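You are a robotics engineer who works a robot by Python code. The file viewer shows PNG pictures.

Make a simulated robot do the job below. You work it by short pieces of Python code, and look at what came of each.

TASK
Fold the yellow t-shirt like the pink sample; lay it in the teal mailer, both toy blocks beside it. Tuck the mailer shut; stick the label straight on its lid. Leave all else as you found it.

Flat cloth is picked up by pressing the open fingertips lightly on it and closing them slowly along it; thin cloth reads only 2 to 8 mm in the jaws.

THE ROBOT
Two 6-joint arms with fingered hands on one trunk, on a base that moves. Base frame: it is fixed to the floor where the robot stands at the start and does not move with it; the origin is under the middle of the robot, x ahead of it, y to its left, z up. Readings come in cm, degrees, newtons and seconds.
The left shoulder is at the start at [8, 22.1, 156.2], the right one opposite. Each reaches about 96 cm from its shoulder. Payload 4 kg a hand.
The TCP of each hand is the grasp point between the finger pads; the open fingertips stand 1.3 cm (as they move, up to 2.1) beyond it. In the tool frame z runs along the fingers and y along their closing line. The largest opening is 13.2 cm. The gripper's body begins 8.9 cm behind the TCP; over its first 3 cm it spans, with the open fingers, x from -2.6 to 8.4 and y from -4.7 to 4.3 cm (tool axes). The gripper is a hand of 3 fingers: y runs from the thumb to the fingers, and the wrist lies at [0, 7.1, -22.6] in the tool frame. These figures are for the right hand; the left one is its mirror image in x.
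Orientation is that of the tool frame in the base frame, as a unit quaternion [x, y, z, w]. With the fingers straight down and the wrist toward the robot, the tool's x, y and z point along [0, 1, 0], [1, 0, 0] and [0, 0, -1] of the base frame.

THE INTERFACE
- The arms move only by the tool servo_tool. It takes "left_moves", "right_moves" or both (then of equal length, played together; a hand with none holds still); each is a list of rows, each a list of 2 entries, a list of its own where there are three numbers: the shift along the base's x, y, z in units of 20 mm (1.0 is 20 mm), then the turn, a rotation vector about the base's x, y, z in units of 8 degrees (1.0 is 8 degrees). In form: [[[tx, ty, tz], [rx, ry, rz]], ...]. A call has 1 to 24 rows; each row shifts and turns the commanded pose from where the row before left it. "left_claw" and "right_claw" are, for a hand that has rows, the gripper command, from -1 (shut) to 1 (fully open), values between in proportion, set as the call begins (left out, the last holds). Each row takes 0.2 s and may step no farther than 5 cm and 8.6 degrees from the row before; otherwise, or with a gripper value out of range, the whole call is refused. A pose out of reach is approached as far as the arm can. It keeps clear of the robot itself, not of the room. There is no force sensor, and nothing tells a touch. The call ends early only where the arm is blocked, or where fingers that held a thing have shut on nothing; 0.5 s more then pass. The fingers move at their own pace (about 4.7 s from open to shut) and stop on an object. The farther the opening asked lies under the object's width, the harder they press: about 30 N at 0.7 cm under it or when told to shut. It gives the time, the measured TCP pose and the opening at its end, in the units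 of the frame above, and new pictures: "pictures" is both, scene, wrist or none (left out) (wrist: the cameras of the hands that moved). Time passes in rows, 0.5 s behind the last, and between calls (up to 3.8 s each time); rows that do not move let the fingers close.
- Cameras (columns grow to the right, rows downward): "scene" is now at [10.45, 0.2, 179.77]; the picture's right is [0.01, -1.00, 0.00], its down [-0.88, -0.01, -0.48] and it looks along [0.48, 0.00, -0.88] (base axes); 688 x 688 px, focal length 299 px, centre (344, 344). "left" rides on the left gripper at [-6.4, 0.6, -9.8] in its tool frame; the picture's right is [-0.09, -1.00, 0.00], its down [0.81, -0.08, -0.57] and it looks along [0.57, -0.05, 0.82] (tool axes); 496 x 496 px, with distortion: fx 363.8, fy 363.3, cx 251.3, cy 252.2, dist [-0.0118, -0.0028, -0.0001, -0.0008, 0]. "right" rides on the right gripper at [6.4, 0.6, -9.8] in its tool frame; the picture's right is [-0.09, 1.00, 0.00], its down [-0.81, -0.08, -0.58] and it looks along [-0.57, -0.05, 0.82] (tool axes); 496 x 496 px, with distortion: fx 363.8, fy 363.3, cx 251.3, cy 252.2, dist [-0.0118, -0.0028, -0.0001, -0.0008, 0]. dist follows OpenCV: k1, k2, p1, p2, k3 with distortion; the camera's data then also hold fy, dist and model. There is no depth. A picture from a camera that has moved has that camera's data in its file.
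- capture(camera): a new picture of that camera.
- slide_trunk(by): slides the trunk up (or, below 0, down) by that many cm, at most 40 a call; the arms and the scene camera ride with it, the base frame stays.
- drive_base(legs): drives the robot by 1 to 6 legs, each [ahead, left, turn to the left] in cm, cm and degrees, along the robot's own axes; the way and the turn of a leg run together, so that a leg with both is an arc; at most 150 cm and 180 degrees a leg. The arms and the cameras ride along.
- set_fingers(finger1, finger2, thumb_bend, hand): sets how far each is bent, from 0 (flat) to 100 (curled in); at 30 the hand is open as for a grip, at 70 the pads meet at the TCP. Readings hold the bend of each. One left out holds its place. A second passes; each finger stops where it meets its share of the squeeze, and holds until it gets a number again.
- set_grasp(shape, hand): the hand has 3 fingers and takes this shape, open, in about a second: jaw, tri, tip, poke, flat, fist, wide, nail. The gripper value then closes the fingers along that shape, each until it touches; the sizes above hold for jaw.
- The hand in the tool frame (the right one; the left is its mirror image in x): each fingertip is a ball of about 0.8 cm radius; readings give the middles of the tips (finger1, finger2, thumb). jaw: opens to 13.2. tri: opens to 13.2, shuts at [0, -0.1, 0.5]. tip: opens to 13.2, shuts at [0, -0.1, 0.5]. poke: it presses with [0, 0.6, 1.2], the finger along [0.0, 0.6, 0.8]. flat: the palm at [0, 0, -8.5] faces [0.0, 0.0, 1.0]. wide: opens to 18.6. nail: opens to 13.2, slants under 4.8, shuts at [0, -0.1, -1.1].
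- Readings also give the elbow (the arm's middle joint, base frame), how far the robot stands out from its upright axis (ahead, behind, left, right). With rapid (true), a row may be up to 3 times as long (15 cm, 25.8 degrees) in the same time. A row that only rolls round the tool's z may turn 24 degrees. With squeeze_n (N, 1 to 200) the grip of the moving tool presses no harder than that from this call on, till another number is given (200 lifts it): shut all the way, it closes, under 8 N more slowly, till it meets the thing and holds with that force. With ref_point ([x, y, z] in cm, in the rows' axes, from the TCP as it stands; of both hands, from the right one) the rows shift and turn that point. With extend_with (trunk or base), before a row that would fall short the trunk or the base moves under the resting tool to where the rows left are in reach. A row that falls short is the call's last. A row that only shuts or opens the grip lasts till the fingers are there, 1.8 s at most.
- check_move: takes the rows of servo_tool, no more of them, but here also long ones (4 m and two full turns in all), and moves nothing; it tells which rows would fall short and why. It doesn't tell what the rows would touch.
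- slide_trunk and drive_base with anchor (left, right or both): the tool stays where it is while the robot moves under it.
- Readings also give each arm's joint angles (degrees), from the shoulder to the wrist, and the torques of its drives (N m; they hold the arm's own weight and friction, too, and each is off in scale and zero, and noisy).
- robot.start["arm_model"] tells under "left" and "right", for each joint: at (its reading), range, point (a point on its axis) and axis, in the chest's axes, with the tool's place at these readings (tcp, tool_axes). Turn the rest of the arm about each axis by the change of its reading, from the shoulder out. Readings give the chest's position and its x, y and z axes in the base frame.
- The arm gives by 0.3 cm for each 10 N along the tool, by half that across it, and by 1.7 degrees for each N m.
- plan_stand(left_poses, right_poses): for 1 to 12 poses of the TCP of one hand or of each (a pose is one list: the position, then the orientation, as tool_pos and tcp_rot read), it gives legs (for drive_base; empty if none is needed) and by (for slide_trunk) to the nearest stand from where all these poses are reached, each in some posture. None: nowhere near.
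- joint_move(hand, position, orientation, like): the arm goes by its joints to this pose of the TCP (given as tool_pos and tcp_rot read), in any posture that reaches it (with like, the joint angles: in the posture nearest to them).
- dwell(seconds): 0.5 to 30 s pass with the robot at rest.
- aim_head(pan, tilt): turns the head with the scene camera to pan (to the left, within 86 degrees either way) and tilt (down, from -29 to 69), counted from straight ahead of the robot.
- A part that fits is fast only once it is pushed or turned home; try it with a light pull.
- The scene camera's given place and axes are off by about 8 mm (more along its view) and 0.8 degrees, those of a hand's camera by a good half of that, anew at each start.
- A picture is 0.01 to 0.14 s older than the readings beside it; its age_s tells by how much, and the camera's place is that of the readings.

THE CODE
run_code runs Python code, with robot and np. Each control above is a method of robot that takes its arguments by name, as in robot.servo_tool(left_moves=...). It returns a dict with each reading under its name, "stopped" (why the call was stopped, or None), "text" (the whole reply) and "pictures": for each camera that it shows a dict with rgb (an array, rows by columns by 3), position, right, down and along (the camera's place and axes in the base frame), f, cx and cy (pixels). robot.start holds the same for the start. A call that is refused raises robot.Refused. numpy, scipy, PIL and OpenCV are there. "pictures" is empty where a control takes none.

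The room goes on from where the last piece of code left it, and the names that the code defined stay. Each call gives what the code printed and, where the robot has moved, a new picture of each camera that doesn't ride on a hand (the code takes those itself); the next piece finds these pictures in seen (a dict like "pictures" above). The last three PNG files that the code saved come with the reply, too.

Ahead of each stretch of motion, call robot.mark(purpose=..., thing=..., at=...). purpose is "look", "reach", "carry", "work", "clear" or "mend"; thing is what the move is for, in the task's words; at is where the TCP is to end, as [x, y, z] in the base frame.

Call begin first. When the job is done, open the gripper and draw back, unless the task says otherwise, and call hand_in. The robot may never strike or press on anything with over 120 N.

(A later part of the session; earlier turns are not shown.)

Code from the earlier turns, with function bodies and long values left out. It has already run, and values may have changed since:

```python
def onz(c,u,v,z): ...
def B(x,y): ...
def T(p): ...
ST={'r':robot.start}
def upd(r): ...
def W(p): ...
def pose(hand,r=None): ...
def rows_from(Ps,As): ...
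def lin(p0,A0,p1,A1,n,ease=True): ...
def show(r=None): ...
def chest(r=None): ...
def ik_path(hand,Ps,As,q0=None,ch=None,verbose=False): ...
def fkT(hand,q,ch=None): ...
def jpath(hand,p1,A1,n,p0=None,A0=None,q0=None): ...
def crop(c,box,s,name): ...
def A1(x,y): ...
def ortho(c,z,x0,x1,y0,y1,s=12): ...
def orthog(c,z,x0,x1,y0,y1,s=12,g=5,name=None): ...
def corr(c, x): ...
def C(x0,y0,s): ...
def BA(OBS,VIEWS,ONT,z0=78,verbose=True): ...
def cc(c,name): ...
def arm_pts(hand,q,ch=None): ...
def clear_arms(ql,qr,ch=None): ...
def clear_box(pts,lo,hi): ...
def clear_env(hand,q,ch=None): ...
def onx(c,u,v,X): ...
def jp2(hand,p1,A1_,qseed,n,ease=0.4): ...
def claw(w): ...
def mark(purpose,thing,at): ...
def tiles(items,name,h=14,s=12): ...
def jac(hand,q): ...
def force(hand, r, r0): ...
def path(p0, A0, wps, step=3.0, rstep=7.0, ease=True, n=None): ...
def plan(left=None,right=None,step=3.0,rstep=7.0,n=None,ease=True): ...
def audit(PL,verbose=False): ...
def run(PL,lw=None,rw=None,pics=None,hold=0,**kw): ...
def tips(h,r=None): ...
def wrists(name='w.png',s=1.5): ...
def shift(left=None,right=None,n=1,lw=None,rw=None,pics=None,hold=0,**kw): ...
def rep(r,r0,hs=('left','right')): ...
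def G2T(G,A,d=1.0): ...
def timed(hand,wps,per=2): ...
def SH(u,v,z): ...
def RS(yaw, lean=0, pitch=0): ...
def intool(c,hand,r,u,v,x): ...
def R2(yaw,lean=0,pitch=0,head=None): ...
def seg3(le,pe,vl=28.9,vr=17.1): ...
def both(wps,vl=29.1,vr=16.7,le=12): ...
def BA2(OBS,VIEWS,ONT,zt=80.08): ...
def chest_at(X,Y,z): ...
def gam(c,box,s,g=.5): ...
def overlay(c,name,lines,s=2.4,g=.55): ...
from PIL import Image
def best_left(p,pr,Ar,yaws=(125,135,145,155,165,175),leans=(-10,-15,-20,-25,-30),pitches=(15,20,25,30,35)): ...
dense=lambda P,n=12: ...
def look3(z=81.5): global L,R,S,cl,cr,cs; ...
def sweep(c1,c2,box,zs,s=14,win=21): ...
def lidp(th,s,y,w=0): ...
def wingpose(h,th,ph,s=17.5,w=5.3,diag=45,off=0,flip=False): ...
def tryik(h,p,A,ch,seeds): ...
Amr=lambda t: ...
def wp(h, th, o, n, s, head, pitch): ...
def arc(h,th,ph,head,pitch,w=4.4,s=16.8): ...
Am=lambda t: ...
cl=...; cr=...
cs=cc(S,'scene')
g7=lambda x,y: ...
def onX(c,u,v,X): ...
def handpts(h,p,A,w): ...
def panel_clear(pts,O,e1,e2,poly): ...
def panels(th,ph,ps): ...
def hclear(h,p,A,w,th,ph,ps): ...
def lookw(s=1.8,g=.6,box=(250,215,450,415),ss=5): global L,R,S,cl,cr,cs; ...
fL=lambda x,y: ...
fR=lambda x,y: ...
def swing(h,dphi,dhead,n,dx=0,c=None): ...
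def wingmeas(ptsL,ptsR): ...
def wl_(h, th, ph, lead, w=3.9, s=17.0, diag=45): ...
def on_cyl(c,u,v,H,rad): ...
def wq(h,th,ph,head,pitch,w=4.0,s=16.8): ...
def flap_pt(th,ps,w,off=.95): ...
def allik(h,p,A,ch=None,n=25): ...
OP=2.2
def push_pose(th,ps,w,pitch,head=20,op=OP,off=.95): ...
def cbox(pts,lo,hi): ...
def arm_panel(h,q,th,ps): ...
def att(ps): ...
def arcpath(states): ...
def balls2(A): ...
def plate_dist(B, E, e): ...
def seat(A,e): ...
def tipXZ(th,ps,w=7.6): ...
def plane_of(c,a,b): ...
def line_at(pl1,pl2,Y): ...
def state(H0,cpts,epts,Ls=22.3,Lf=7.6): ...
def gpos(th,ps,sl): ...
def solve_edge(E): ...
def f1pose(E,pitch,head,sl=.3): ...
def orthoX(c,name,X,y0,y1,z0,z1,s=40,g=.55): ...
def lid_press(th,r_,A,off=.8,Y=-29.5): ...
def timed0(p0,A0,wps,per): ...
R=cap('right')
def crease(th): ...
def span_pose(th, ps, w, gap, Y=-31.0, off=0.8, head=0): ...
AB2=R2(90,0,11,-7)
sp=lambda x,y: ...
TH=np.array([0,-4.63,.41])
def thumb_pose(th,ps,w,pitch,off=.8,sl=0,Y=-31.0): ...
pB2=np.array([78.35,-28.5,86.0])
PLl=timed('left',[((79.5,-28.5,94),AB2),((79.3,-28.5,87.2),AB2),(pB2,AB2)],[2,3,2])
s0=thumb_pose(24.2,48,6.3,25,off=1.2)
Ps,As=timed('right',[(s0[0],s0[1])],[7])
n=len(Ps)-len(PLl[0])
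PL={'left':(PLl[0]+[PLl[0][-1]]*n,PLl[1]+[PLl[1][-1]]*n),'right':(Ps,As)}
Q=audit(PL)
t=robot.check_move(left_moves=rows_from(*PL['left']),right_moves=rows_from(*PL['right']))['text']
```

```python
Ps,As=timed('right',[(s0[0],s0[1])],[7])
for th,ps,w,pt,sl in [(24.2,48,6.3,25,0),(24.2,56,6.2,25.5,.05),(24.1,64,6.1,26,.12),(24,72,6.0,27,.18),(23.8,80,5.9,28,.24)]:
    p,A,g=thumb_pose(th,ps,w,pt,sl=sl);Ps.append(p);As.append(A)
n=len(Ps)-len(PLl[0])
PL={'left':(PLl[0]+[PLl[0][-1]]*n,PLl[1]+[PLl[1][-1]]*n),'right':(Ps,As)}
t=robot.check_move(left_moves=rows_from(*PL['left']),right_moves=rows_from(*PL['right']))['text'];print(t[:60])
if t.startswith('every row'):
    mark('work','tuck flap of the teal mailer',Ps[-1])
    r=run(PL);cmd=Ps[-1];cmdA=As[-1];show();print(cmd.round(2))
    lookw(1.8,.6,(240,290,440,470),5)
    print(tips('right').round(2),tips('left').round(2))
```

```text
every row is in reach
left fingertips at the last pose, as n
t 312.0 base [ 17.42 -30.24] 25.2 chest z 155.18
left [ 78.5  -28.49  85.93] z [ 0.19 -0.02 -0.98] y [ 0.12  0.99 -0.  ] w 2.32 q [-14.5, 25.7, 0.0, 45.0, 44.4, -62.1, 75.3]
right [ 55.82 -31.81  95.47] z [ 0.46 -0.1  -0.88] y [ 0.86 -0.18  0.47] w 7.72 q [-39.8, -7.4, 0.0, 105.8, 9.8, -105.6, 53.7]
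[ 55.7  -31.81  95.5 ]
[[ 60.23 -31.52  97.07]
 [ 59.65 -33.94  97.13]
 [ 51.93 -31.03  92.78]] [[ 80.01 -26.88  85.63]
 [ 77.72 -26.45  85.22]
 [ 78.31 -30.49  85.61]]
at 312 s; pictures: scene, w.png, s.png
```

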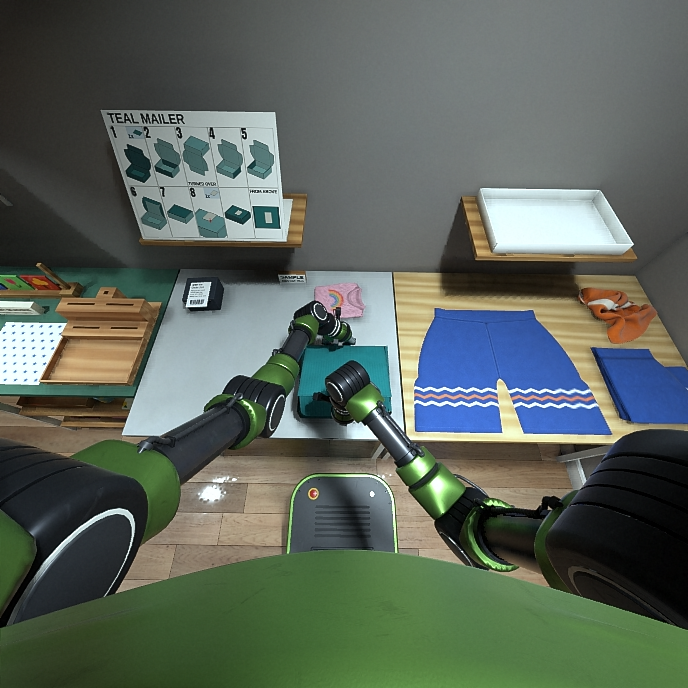

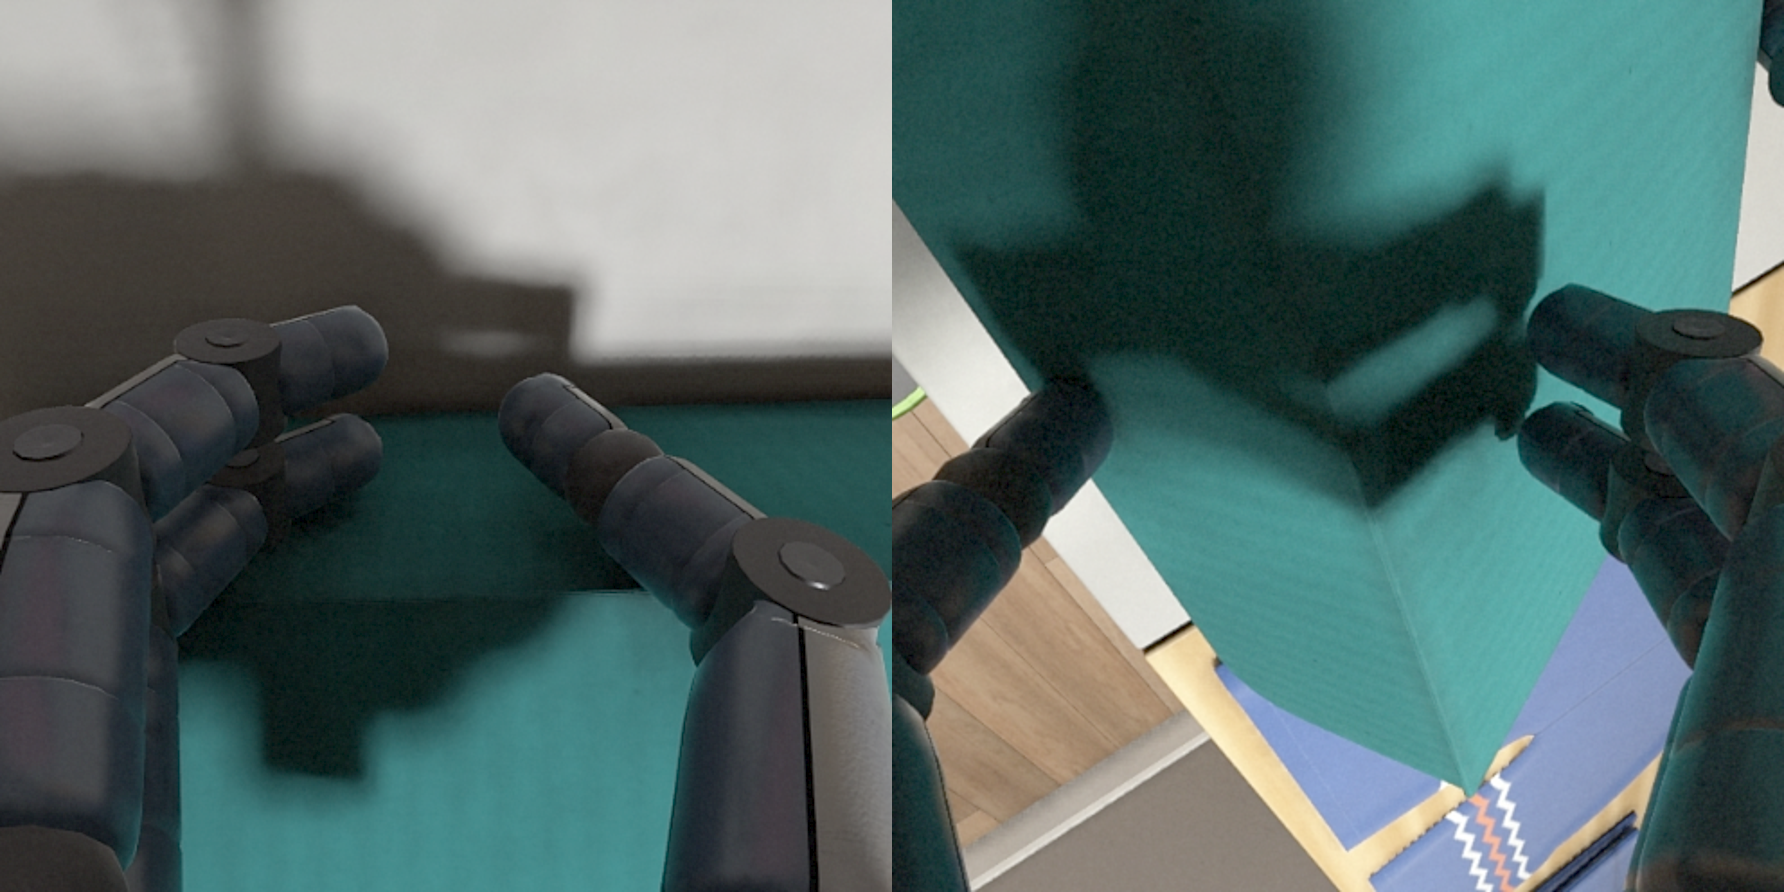

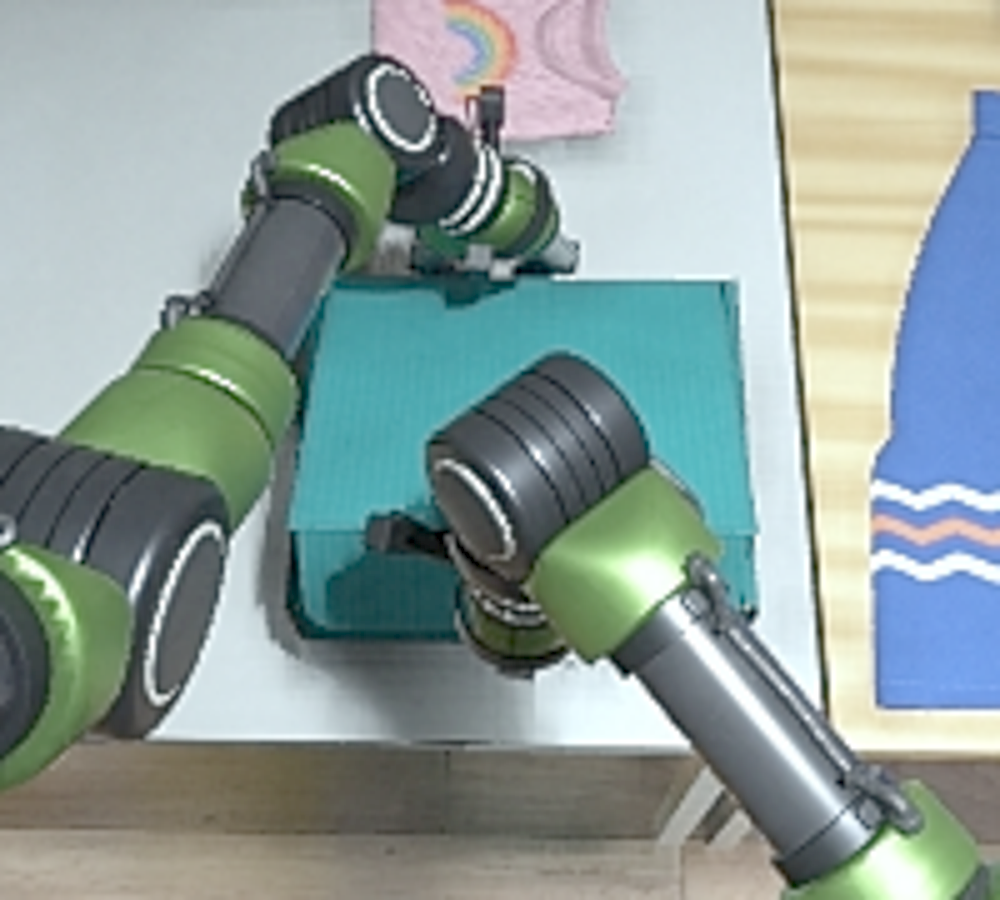

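```python
print('back top (left cam)',[T(onz(cl,*fL(x,y),88.35)).round(2) for x,y in [(250,603),(450,596),(630,591)]])
cr_=[on_cyl(cr,*fR(x,y),np.array([76.05,88.4]),22.35) for x,y in [(1375,520),(1440,710),(1470,795)]];print([(a.round(2).tolist(),round(b,1)) for a,b in cr_])
print([(a.round(2).tolist(),round(b,1)) for a,b in [on_cyl(cs,*sp(x,y),np.array([76.05,88.4]),22.35) for x,y in [(291,529),(757,533)]]])
print('edge',[line_at(plane_of(cr,fR(895,200),fR(1215,655)),plane_of(cs,sp(345,623),sp(715,628)),Y) for Y in (-25,-30)])
Ps=[cmd];As=[cmdA]
for th,ps,w,pt,sl in [(23.4,87,5.8,28.3,.25),(23.1,94,5.7,28.3,.25),(22.8,100,5.6,28,.25),(22.5,105,5.5,27.5,.25)]:
    p,A,g=thumb_pose(th,ps,w,pt,sl=sl);Ps.append(p);As.append(A);print(p.round(2),g)
PL={'right':(Ps,As)}
t=robot.check_move(right_moves=rows_from(*PL['right']))['text'];print(t[:60])
if t.startswith('every row') and 22.6<cr_[0][1]<25:
    mark('work','tuck flap of the teal mailer',Ps[-1])
    r=run(PL);cmd=Ps[-1];cmdA=As[-1];show();print(cmd.round(2))
    lookw(1.8,.45,(240,290,440,470),5)
    print(tips('right').round(2),tips('left').round(2))
```

```text
back top (left cam) [array([ 76.37, -25.05,  88.35]), array([ 76.38, -28.42,  88.35]), array([ 76.35, -31.47,  88.35])]
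[([55.64, -32.35, 97.5], np.float64(24.0)), ([55.57, -38.65, 97.35], np.float64(23.6)), ([55.53, -43.41, 97.26], np.float64(23.4))]
[([55.53, -17.47, 97.26], np.float64(23.3)), ([55.47, -43.69, 97.12], np.float64(23.0))]
edge [array([51.76, 91.31]), array([51.7 , 91.39])]
[ 56.29 -31.81  94.99] [0.56 0.37]
[ 56.92 -31.81  94.6 ] [0.53 0.35]
[ 57.49 -31.81  94.31] [0.56 0.38]
[ 57.97 -31.81  94.11] [0.61 0.43]
every row is in reach
right fingertips at the last pose, as 
t 313.7 base [ 17.42 -30.24] 25.2 chest z 155.18
left [ 78.53 -28.46  85.95] z [ 0.19 -0.03 -0.98] y [ 0.12  0.99 -0.  ] w 2.24 q [-14.4, 25.8, 0.0, 44.9, 44.4, -62.2, 75.2]
right [ 58.03 -31.88  94.09] z [ 0.45 -0.1  -0.89] y [ 0.87 -0.18  0.46] w 7.68 q [-37.2, -4.5, 0.0, 100.7, 9.7, -104.5, 50.8]
[ 57.97 -31.81  94.11]
[[ 62.45 -31.59  95.63]
 [ 61.88 -34.    95.71]
 [ 54.03 -31.12  91.58]] [[ 80.04 -26.85  85.65]
 [ 77.78 -26.39  85.14]
 [ 78.33 -30.46  85.64]]
at 314 s; pictures: scene, w.png, s.png
```

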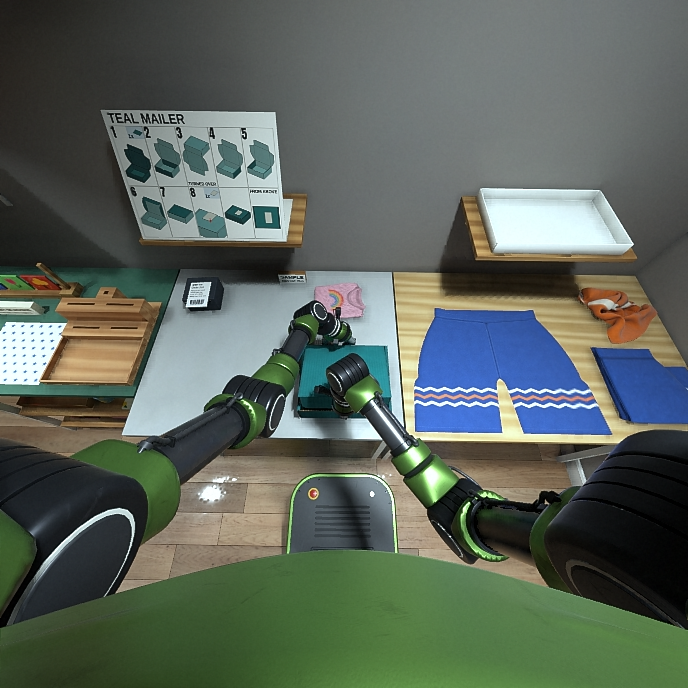

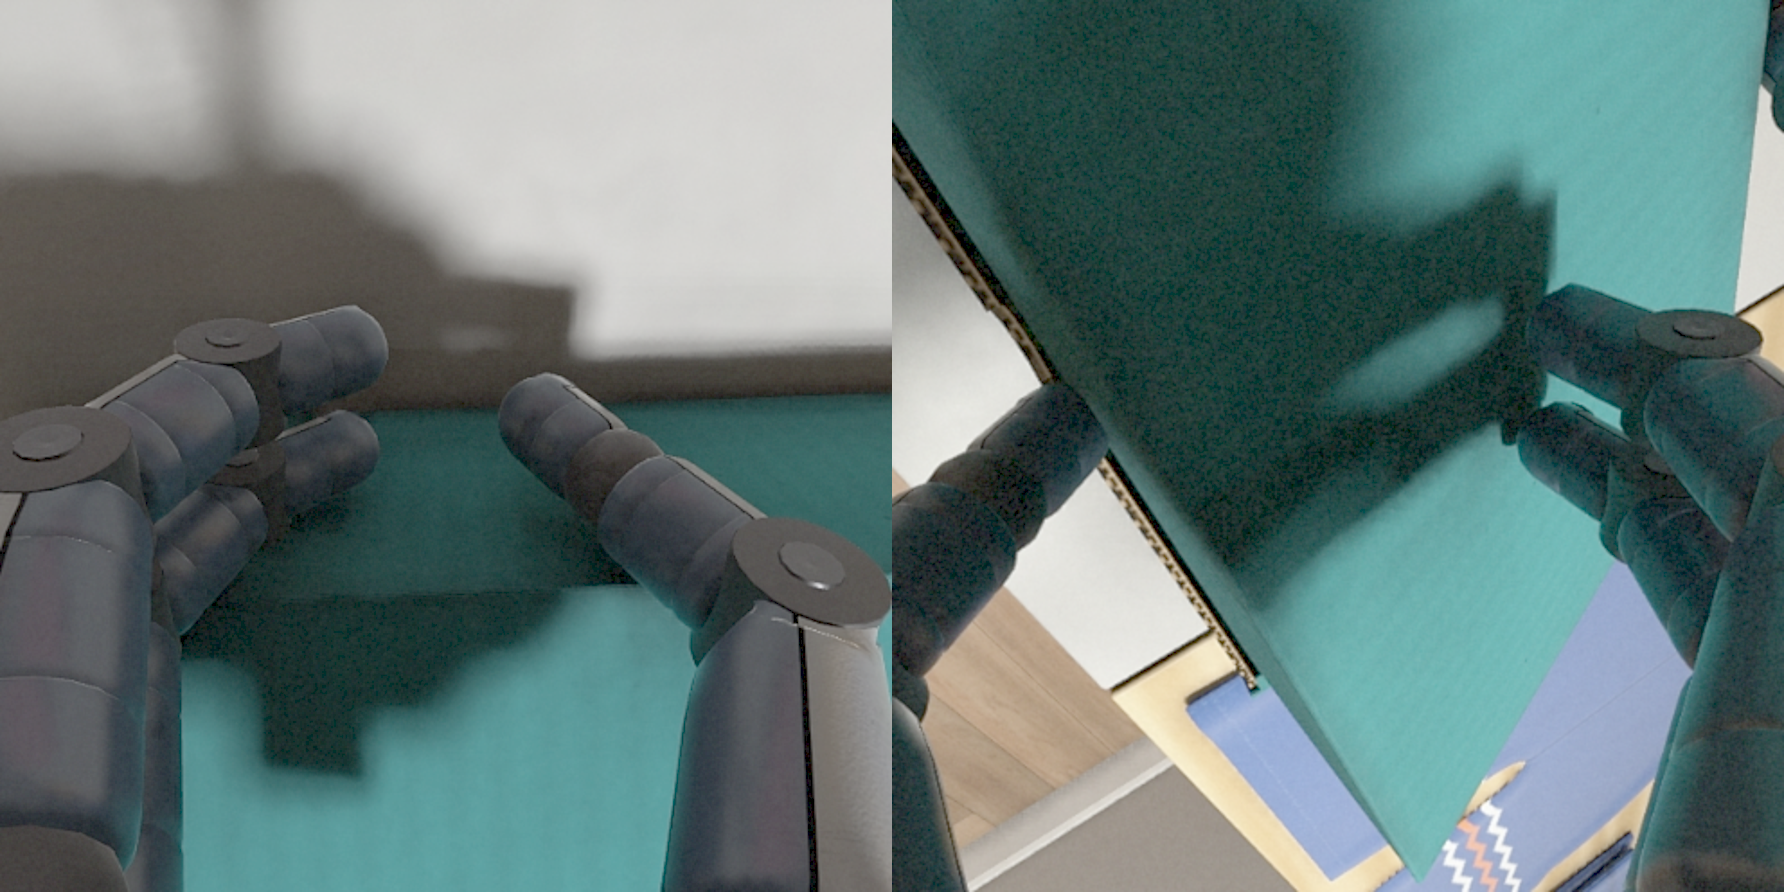

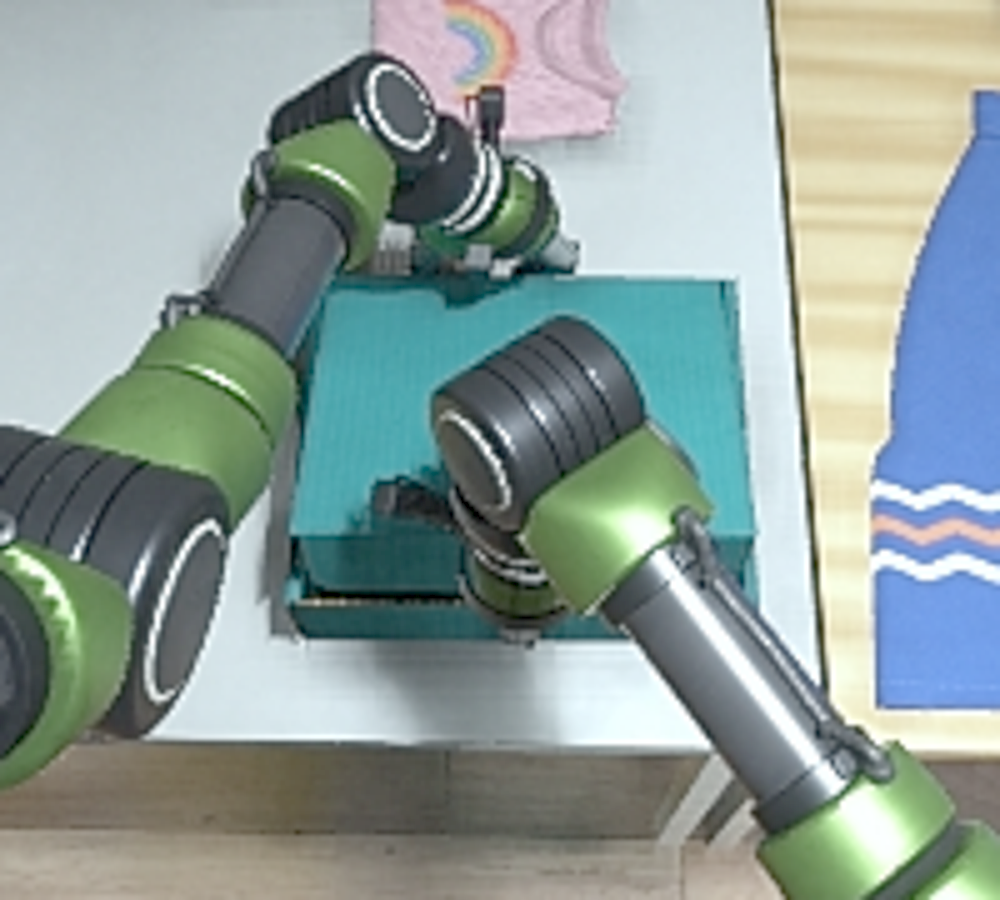

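```python
print('cam',T(cr['position']).round(1))
ed=[T(onz(cr,*fR(x,y),89.3)).round(2) for x,y in [(893,122),(1020,318),(1130,480),(1235,640)]];print('edge',ed)
rm=[T(onz(cr,*fR(x,y),88.25)).round(2) for x,y in [(893,152),(980,288),(1120,487),(1240,668)]];print('rim',rm)
print([(a.round(2).tolist(),round(b,1)) for a,b in [on_cyl(cs,*sp(x,y),np.array([76.1,88.4]),22.35) for x,y in [(292,534),(756,537)]]],on_cyl(cr,*fR(1424,882),np.array([76.1,88.4]),22.35))
Ps=[cmd];As=[cmdA]
for th,ps,w,pt,sl in [(21.3,104.2,5.5,25.8,.25),(19.8,103.2,5.5,25.8,.22),(18.3,102.2,5.5,26.6,.2),(16.8,101,5.5,27.6,.18)]:
    p,A,g=thumb_pose(th,ps,w,pt,sl=sl);Ps.append(p);As.append(A);e=np.radians(ps-th);print(p.round(2),g,'edge',(crease(th)-7.55*np.array([np.cos(e),np.sin(e)])+[sl,0]).round(2),'thumb',(p+A@TH).round(2))
PL={'right':(Ps,As)}
t=robot.check_move(right_moves=rows_from(*PL['right']))['text'];print(t[:60])
if t.startswith('every row') and min(a[0] for a in ed)>max(a[0] for a in rm)+.3:
    mark('work','lid of the teal mailer',Ps[-1]);r0=ST['r']
    r=run(PL);cmd=Ps[-1];cmdA=As[-1];rep(r,r0);print(cmd.round(2))
    lookw(1.8,.45,(240,290,440,470),5)
    print(tips('right').round(2))
```

```text
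cam [ 55.9 -25.1 103.2]
edge [array([ 54.48, -25.72,  89.3 ]), array([ 54.42, -29.41,  89.3 ]), array([ 54.42, -33.93,  89.3 ]), array([ 54.33, -40.77,  89.3 ])]
rim [array([ 54.08, -26.18,  88.25]), array([ 53.98, -28.86,  88.25]), array([ 54.01, -34.64,  88.25]), array([ 53.83, -43.29,  88.25])]
[([55.4, -17.46, 96.82], np.float64(22.1)), ([55.37, -43.66, 96.75], np.float64(21.9))] (array([ 55.66, -42.  ,  97.44]), np.float64(23.84622929517087))
[ 57.91 -31.83  93.54] [0.29 0.12] edge [54.54 89.03] thumb [ 54.   -31.    91.16]
[ 57.72 -31.83  92.98] [ 0.11 -0.04] edge [54.37 88.47] thumb [ 53.81 -31.    90.6 ]
[ 57.52 -31.82  92.47] [ 0.02 -0.12] edge [54.23 87.91] thumb [ 53.65 -31.    90.03]
[ 57.31 -31.81  91.98] [-0.04 -0.17] edge [54.07 87.35] thumb [ 53.48 -31.    89.47]
every row is in reach
right fingertips at the last pose, as
at 314 s; pictures: scene
```

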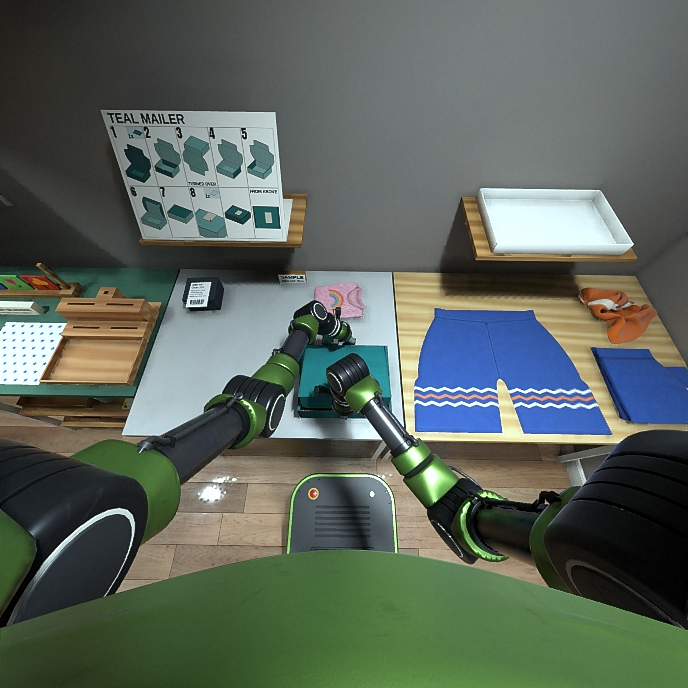

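```python
Ps=[cmd];As=[cmdA]
for th,ps,w,pt,sl in [(21.6,106.3,5.5,25.3,.25),(20,105.8,5.5,24.8,.25),(18.3,105,5.5,25.6,.23),(16.8,104,5.5,26.6,.2)]:
    p,A,g=thumb_pose(th,ps,w,pt,sl=sl);Ps.append(p);As.append(A);e=np.radians(ps-th);print(p.round(2),g,'edge',(crease(th)-7.55*np.array([np.cos(e),np.sin(e)])+[sl,0]).round(2),'thumb',(p+A@TH).round(2))
PL={'right':(Ps,As)}
t=robot.check_move(right_moves=rows_from(*PL['right']))['text'];print(t[:60])
if t.startswith('every row'):
    mark('work','lid of the teal mailer',Ps[-1]);r0=ST['r']
    r=run(PL);cmd=Ps[-1];cmdA=As[-1];rep(r,r0);print(cmd.round(2))
    lookw(1.8,.45,(240,290,440,470),5)
    print(tips('right').round(2))
```

```text
[ 58.14 -31.83  93.57] [0.29 0.12] edge [54.82 89.11] thumb [ 54.21 -31.    91.22]
[ 58.04 -31.84  92.93] [ 0.05 -0.11] edge [54.74 88.51] thumb [ 54.1  -31.    90.62]
[ 57.86 -31.83  92.34] [-0.07 -0.21] edge [54.63 87.88] thumb [ 53.95 -31.    89.97]
[ 57.66 -31.82  91.85] [-0.14 -0.26] edge [54.49 87.32] thumb [ 53.79 -31.    89.41]
every row is in reach
right fingertips at the last pose, as 
left [ 78.54 -28.44  85.94] F [0.13 0.47 0.43] bend [64.0, 63.0, 63.0] w 2.2 tipz [85.64 85.13 85.63]
right [ 57.79 -31.86  91.88] F [ 1.46 -0.17  1.49] bend [47.0, 46.0, 48.0] w 7.56 tipz [93.51 93.52 89.4 ]
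[ 57.66 -31.82  91.85]
[[ 62.33 -31.59  93.51]
 [ 61.89 -33.99  93.52]
 [ 53.82 -30.97  89.4 ]]
at 315 s; pictures: scene, w.png, s.png
```

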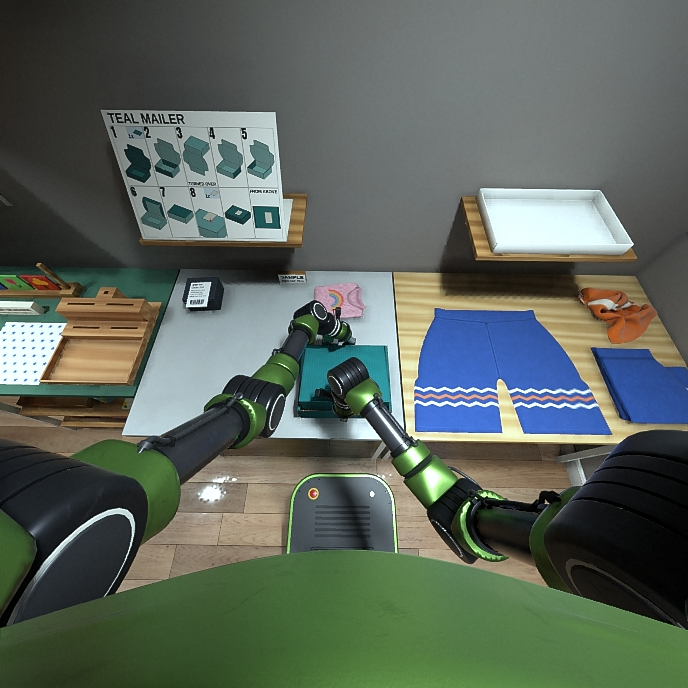

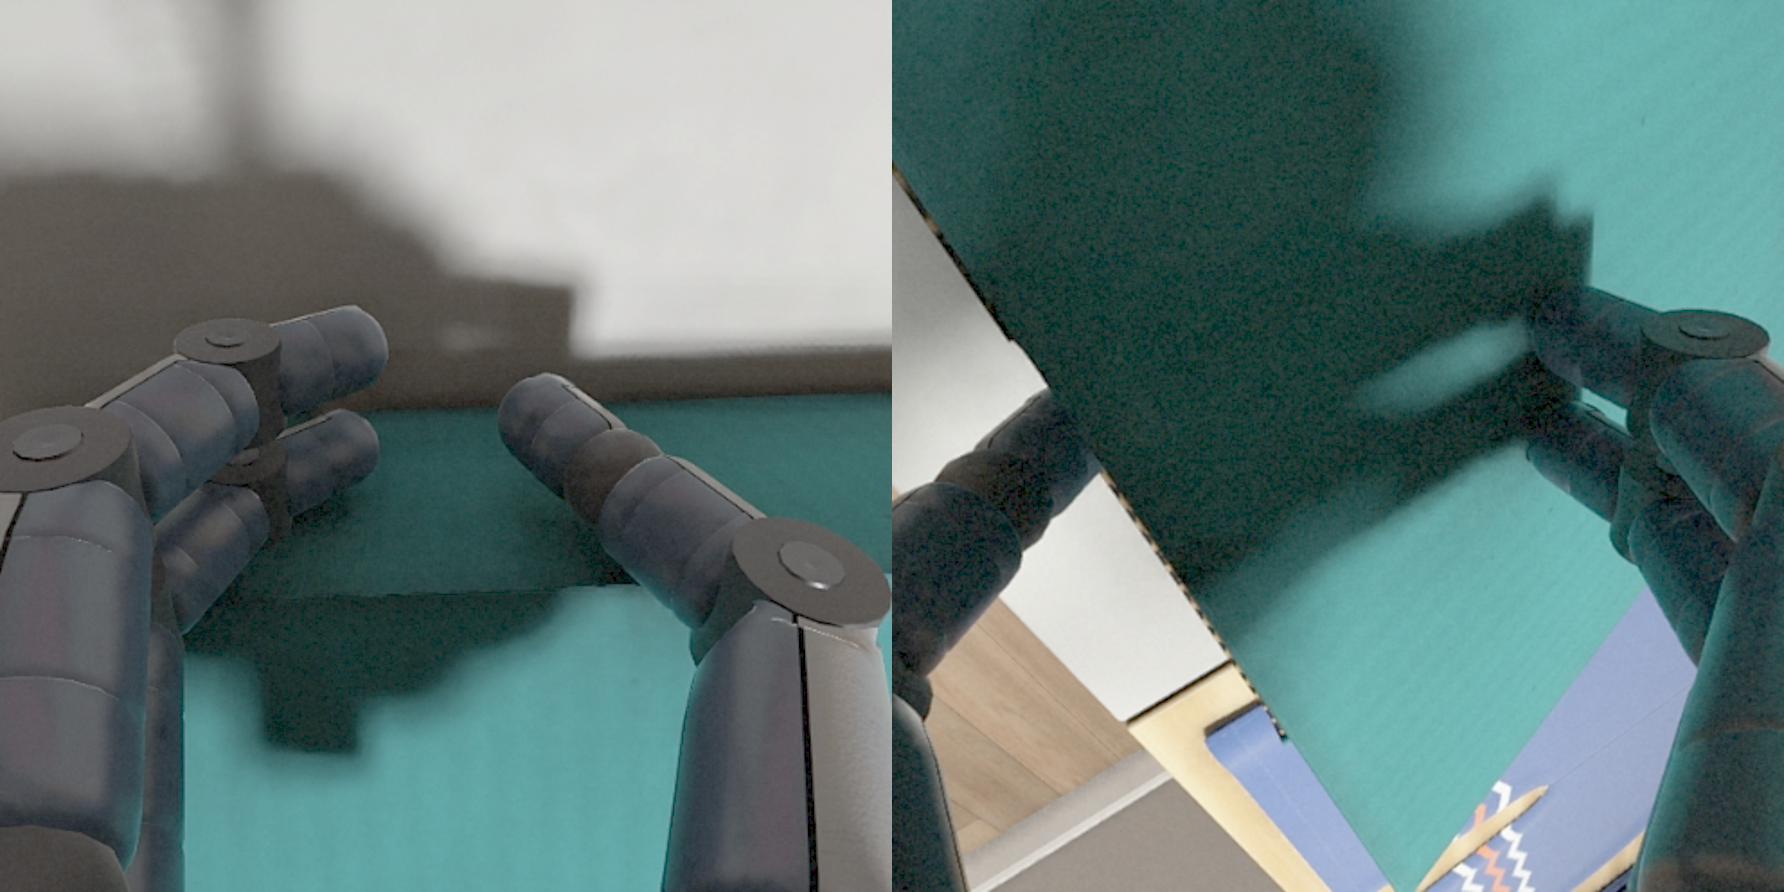

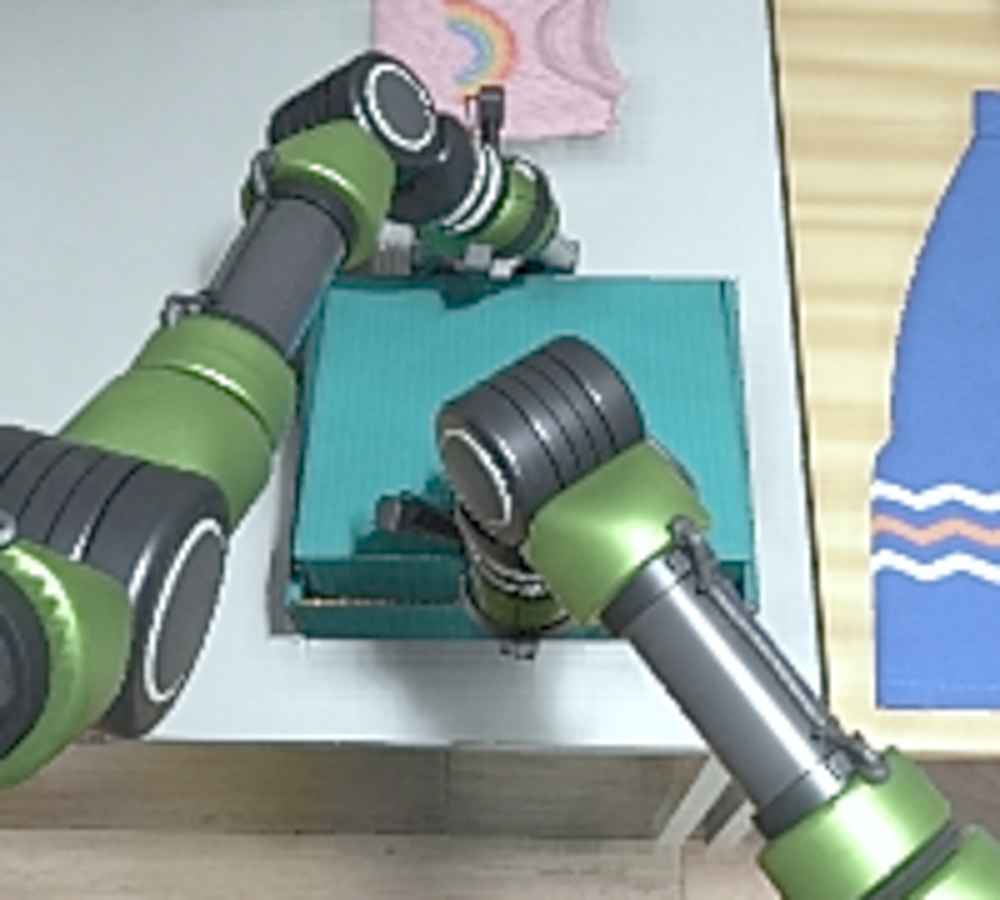

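```python
mark('work','lid of the teal mailer',(56.7,-31.8,87.6))
r=upd(robot.set_fingers(thumb_bend=32,hand='right'));print(r['right_bend'],tips('right').round(2))
rQ=r
f2=tips('right')[1];d=f2[[0,2]]-[76.1,88.4];rad=np.hypot(*d);a0=np.degrees(np.arctan2(d[1],-d[0]));print(rad,a0)
Ps=[cmd]
for a in np.linspace(a0,3.9,7)[1:]:
    Ps.append(cmd+[76.1-rad*np.cos(np.radians(a))-f2[0],0,88.4+rad*np.sin(np.radians(a))-f2[2]])
PL={'right':(Ps,[cmdA]*len(Ps))}
t=robot.check_move(right_moves=rows_from(*PL['right']))['text'];print(t[:60])
if t.startswith('every row') and tips('right')[2][0]<52.5:
    r=run(PL);cmd=Ps[-1];rep(r,rQ);print(cmd.round(2))
    lookw(1.8,.45,(240,290,440,470),5)
    print(tips('right').round(2))
```

```text
[46.0, 46.0, 38.0] [[ 62.46 -31.6   93.45]
 [ 62.   -33.96  93.43]
 [ 52.61 -30.83  88.63]]
14.976503428559461 19.642971456548253
every row is in reach
right fingertips at the last pose, as
at 317 s; pictures: scene
```

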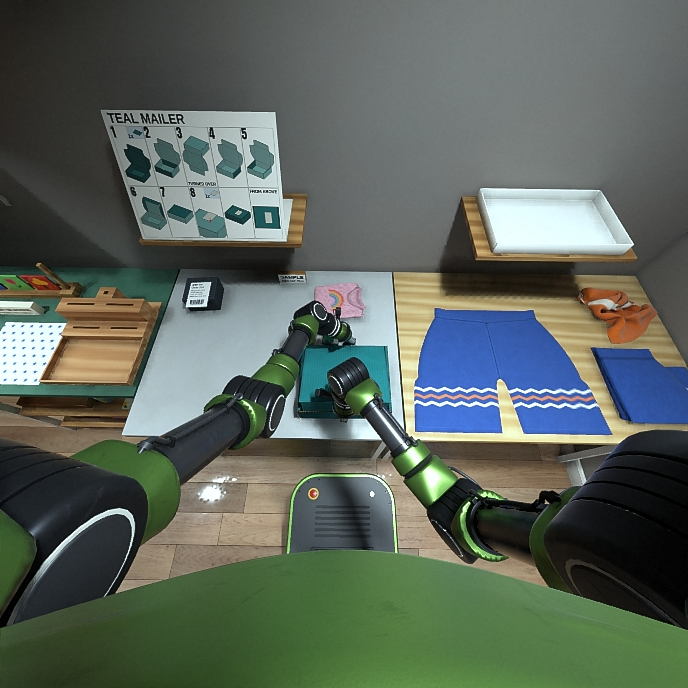

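```python
r=run(PL);cmd=Ps[-1];rep(r,rQ);print(cmd.round(2))
lookw(1.8,.45,(240,290,440,470),5)
print(tips('right').round(2))
```

```text
left [ 78.5  -28.47  85.93] F [-0.56  0.28 -0.04] bend [64.0, 64.0, 63.0] w 2.28 tipz [85.63 85.19 85.57]
right [ 57.   -31.82  87.86] F [ 1.04 -0.29  5.48] bend [45.0, 46.0, 32.0] w 10.8 tipz [89.61 89.7  84.26]
[ 56.82 -31.82  87.83]
[[ 61.76 -31.65  89.61]
 [ 61.21 -33.91  89.7 ]
 [ 50.67 -30.57  84.26]]
at 318 s; pictures: scene, w.png, s.png
```

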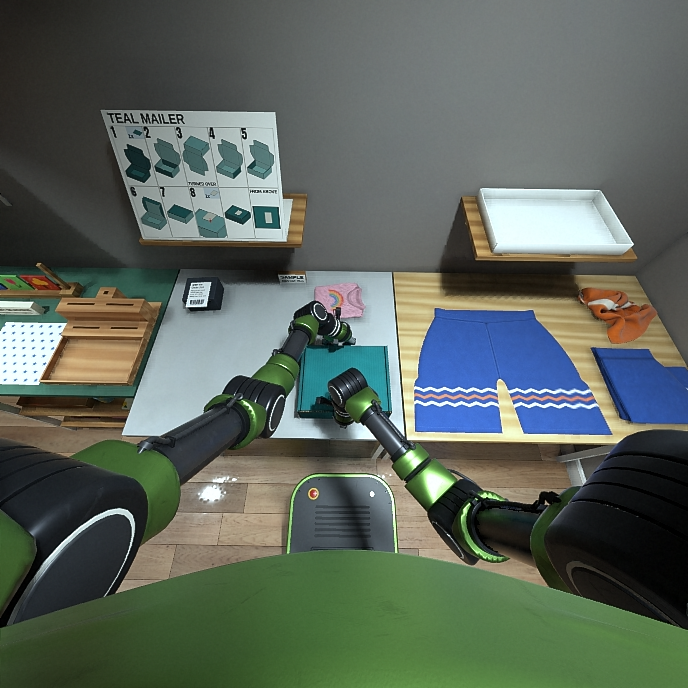

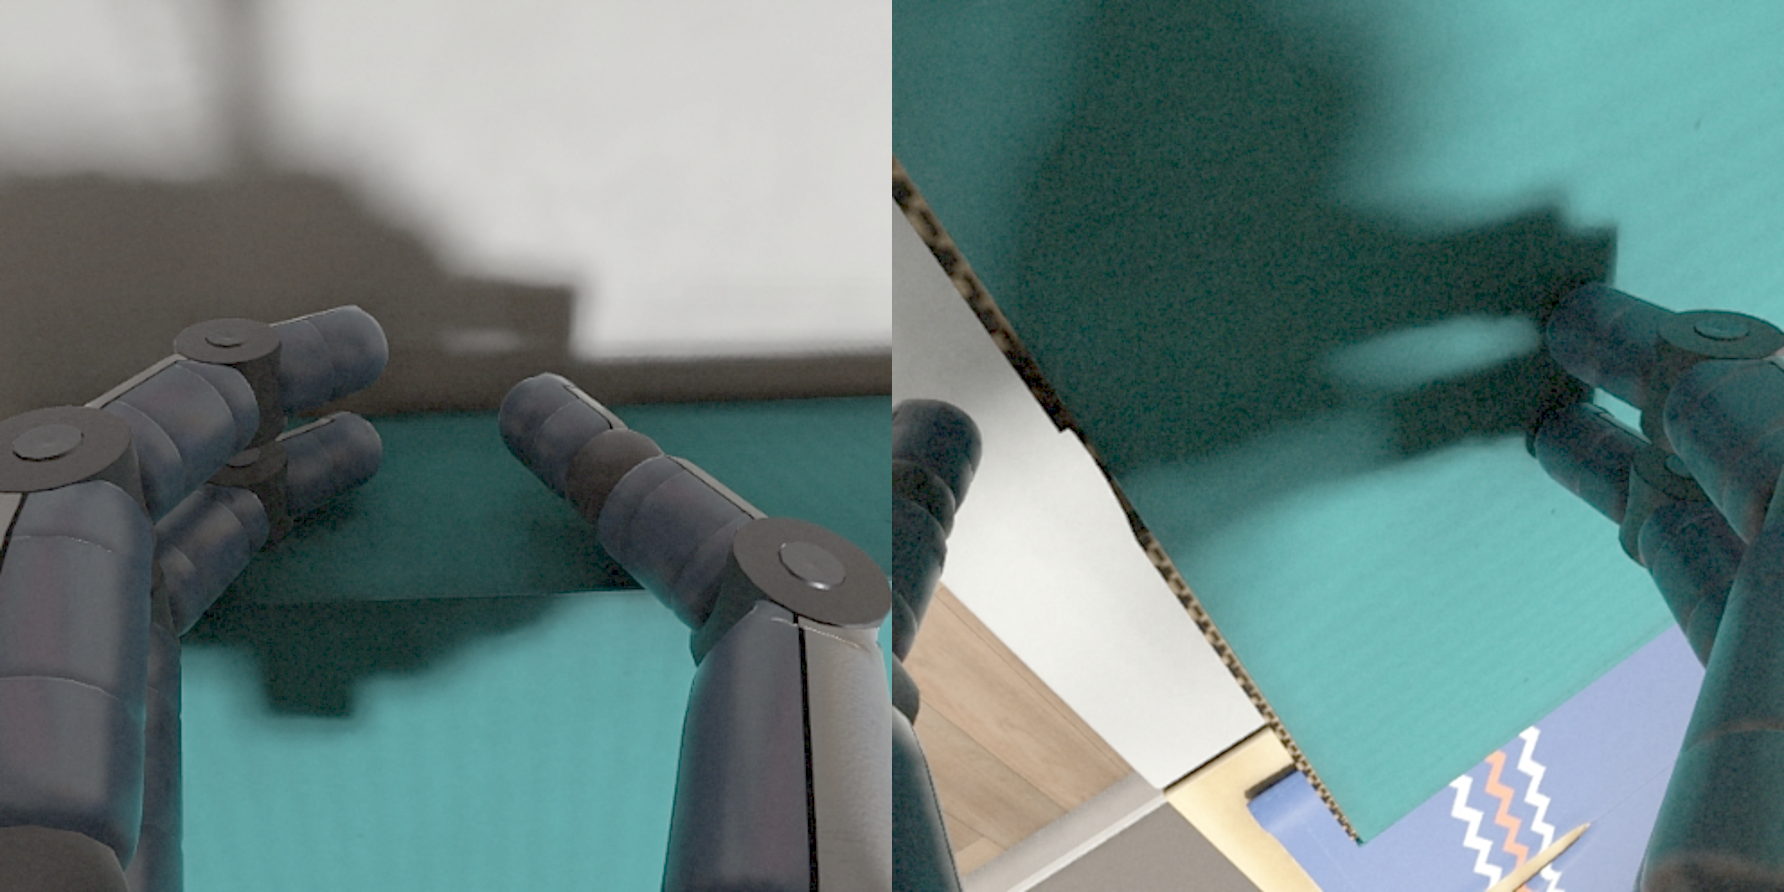

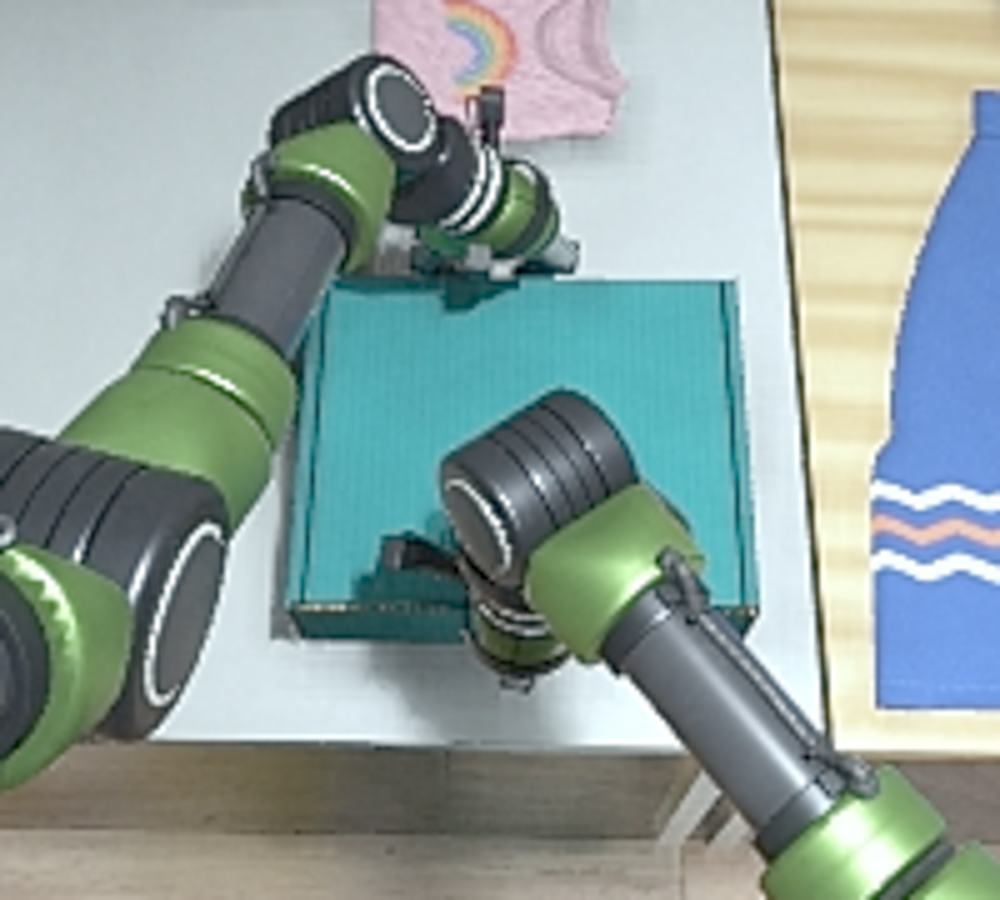

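```python
mark('work','lid of the teal mailer',cmd+[-.1,0,-.7])
r=shift(right=(-.1,0,-.7),n=2);cmd=cmd+[-.1,0,-.7];rep(r,rQ);print(cmd.round(2))
lookw(1.8,.45,(240,290,440,470),5)
print(tips('right').round(2))
```

```text
left [ 78.52 -28.48  85.93] F [-0.55  0.18  0.41] bend [64.0, 64.0, 63.0] w 2.28 tipz [85.63 85.19 85.57]
right [ 56.91 -31.8   87.24] F [ 1.45 -0.87  5.8 ] bend [45.0, 45.0, 32.0] w 10.84 tipz [89.12 89.08 83.62]
[ 56.72 -31.82  87.13]
[[ 61.72 -31.59  89.12]
 [ 61.11 -33.9   89.08]
 [ 50.58 -30.54  83.62]]
at 319 s; pictures: scene, w.png, s.png
```

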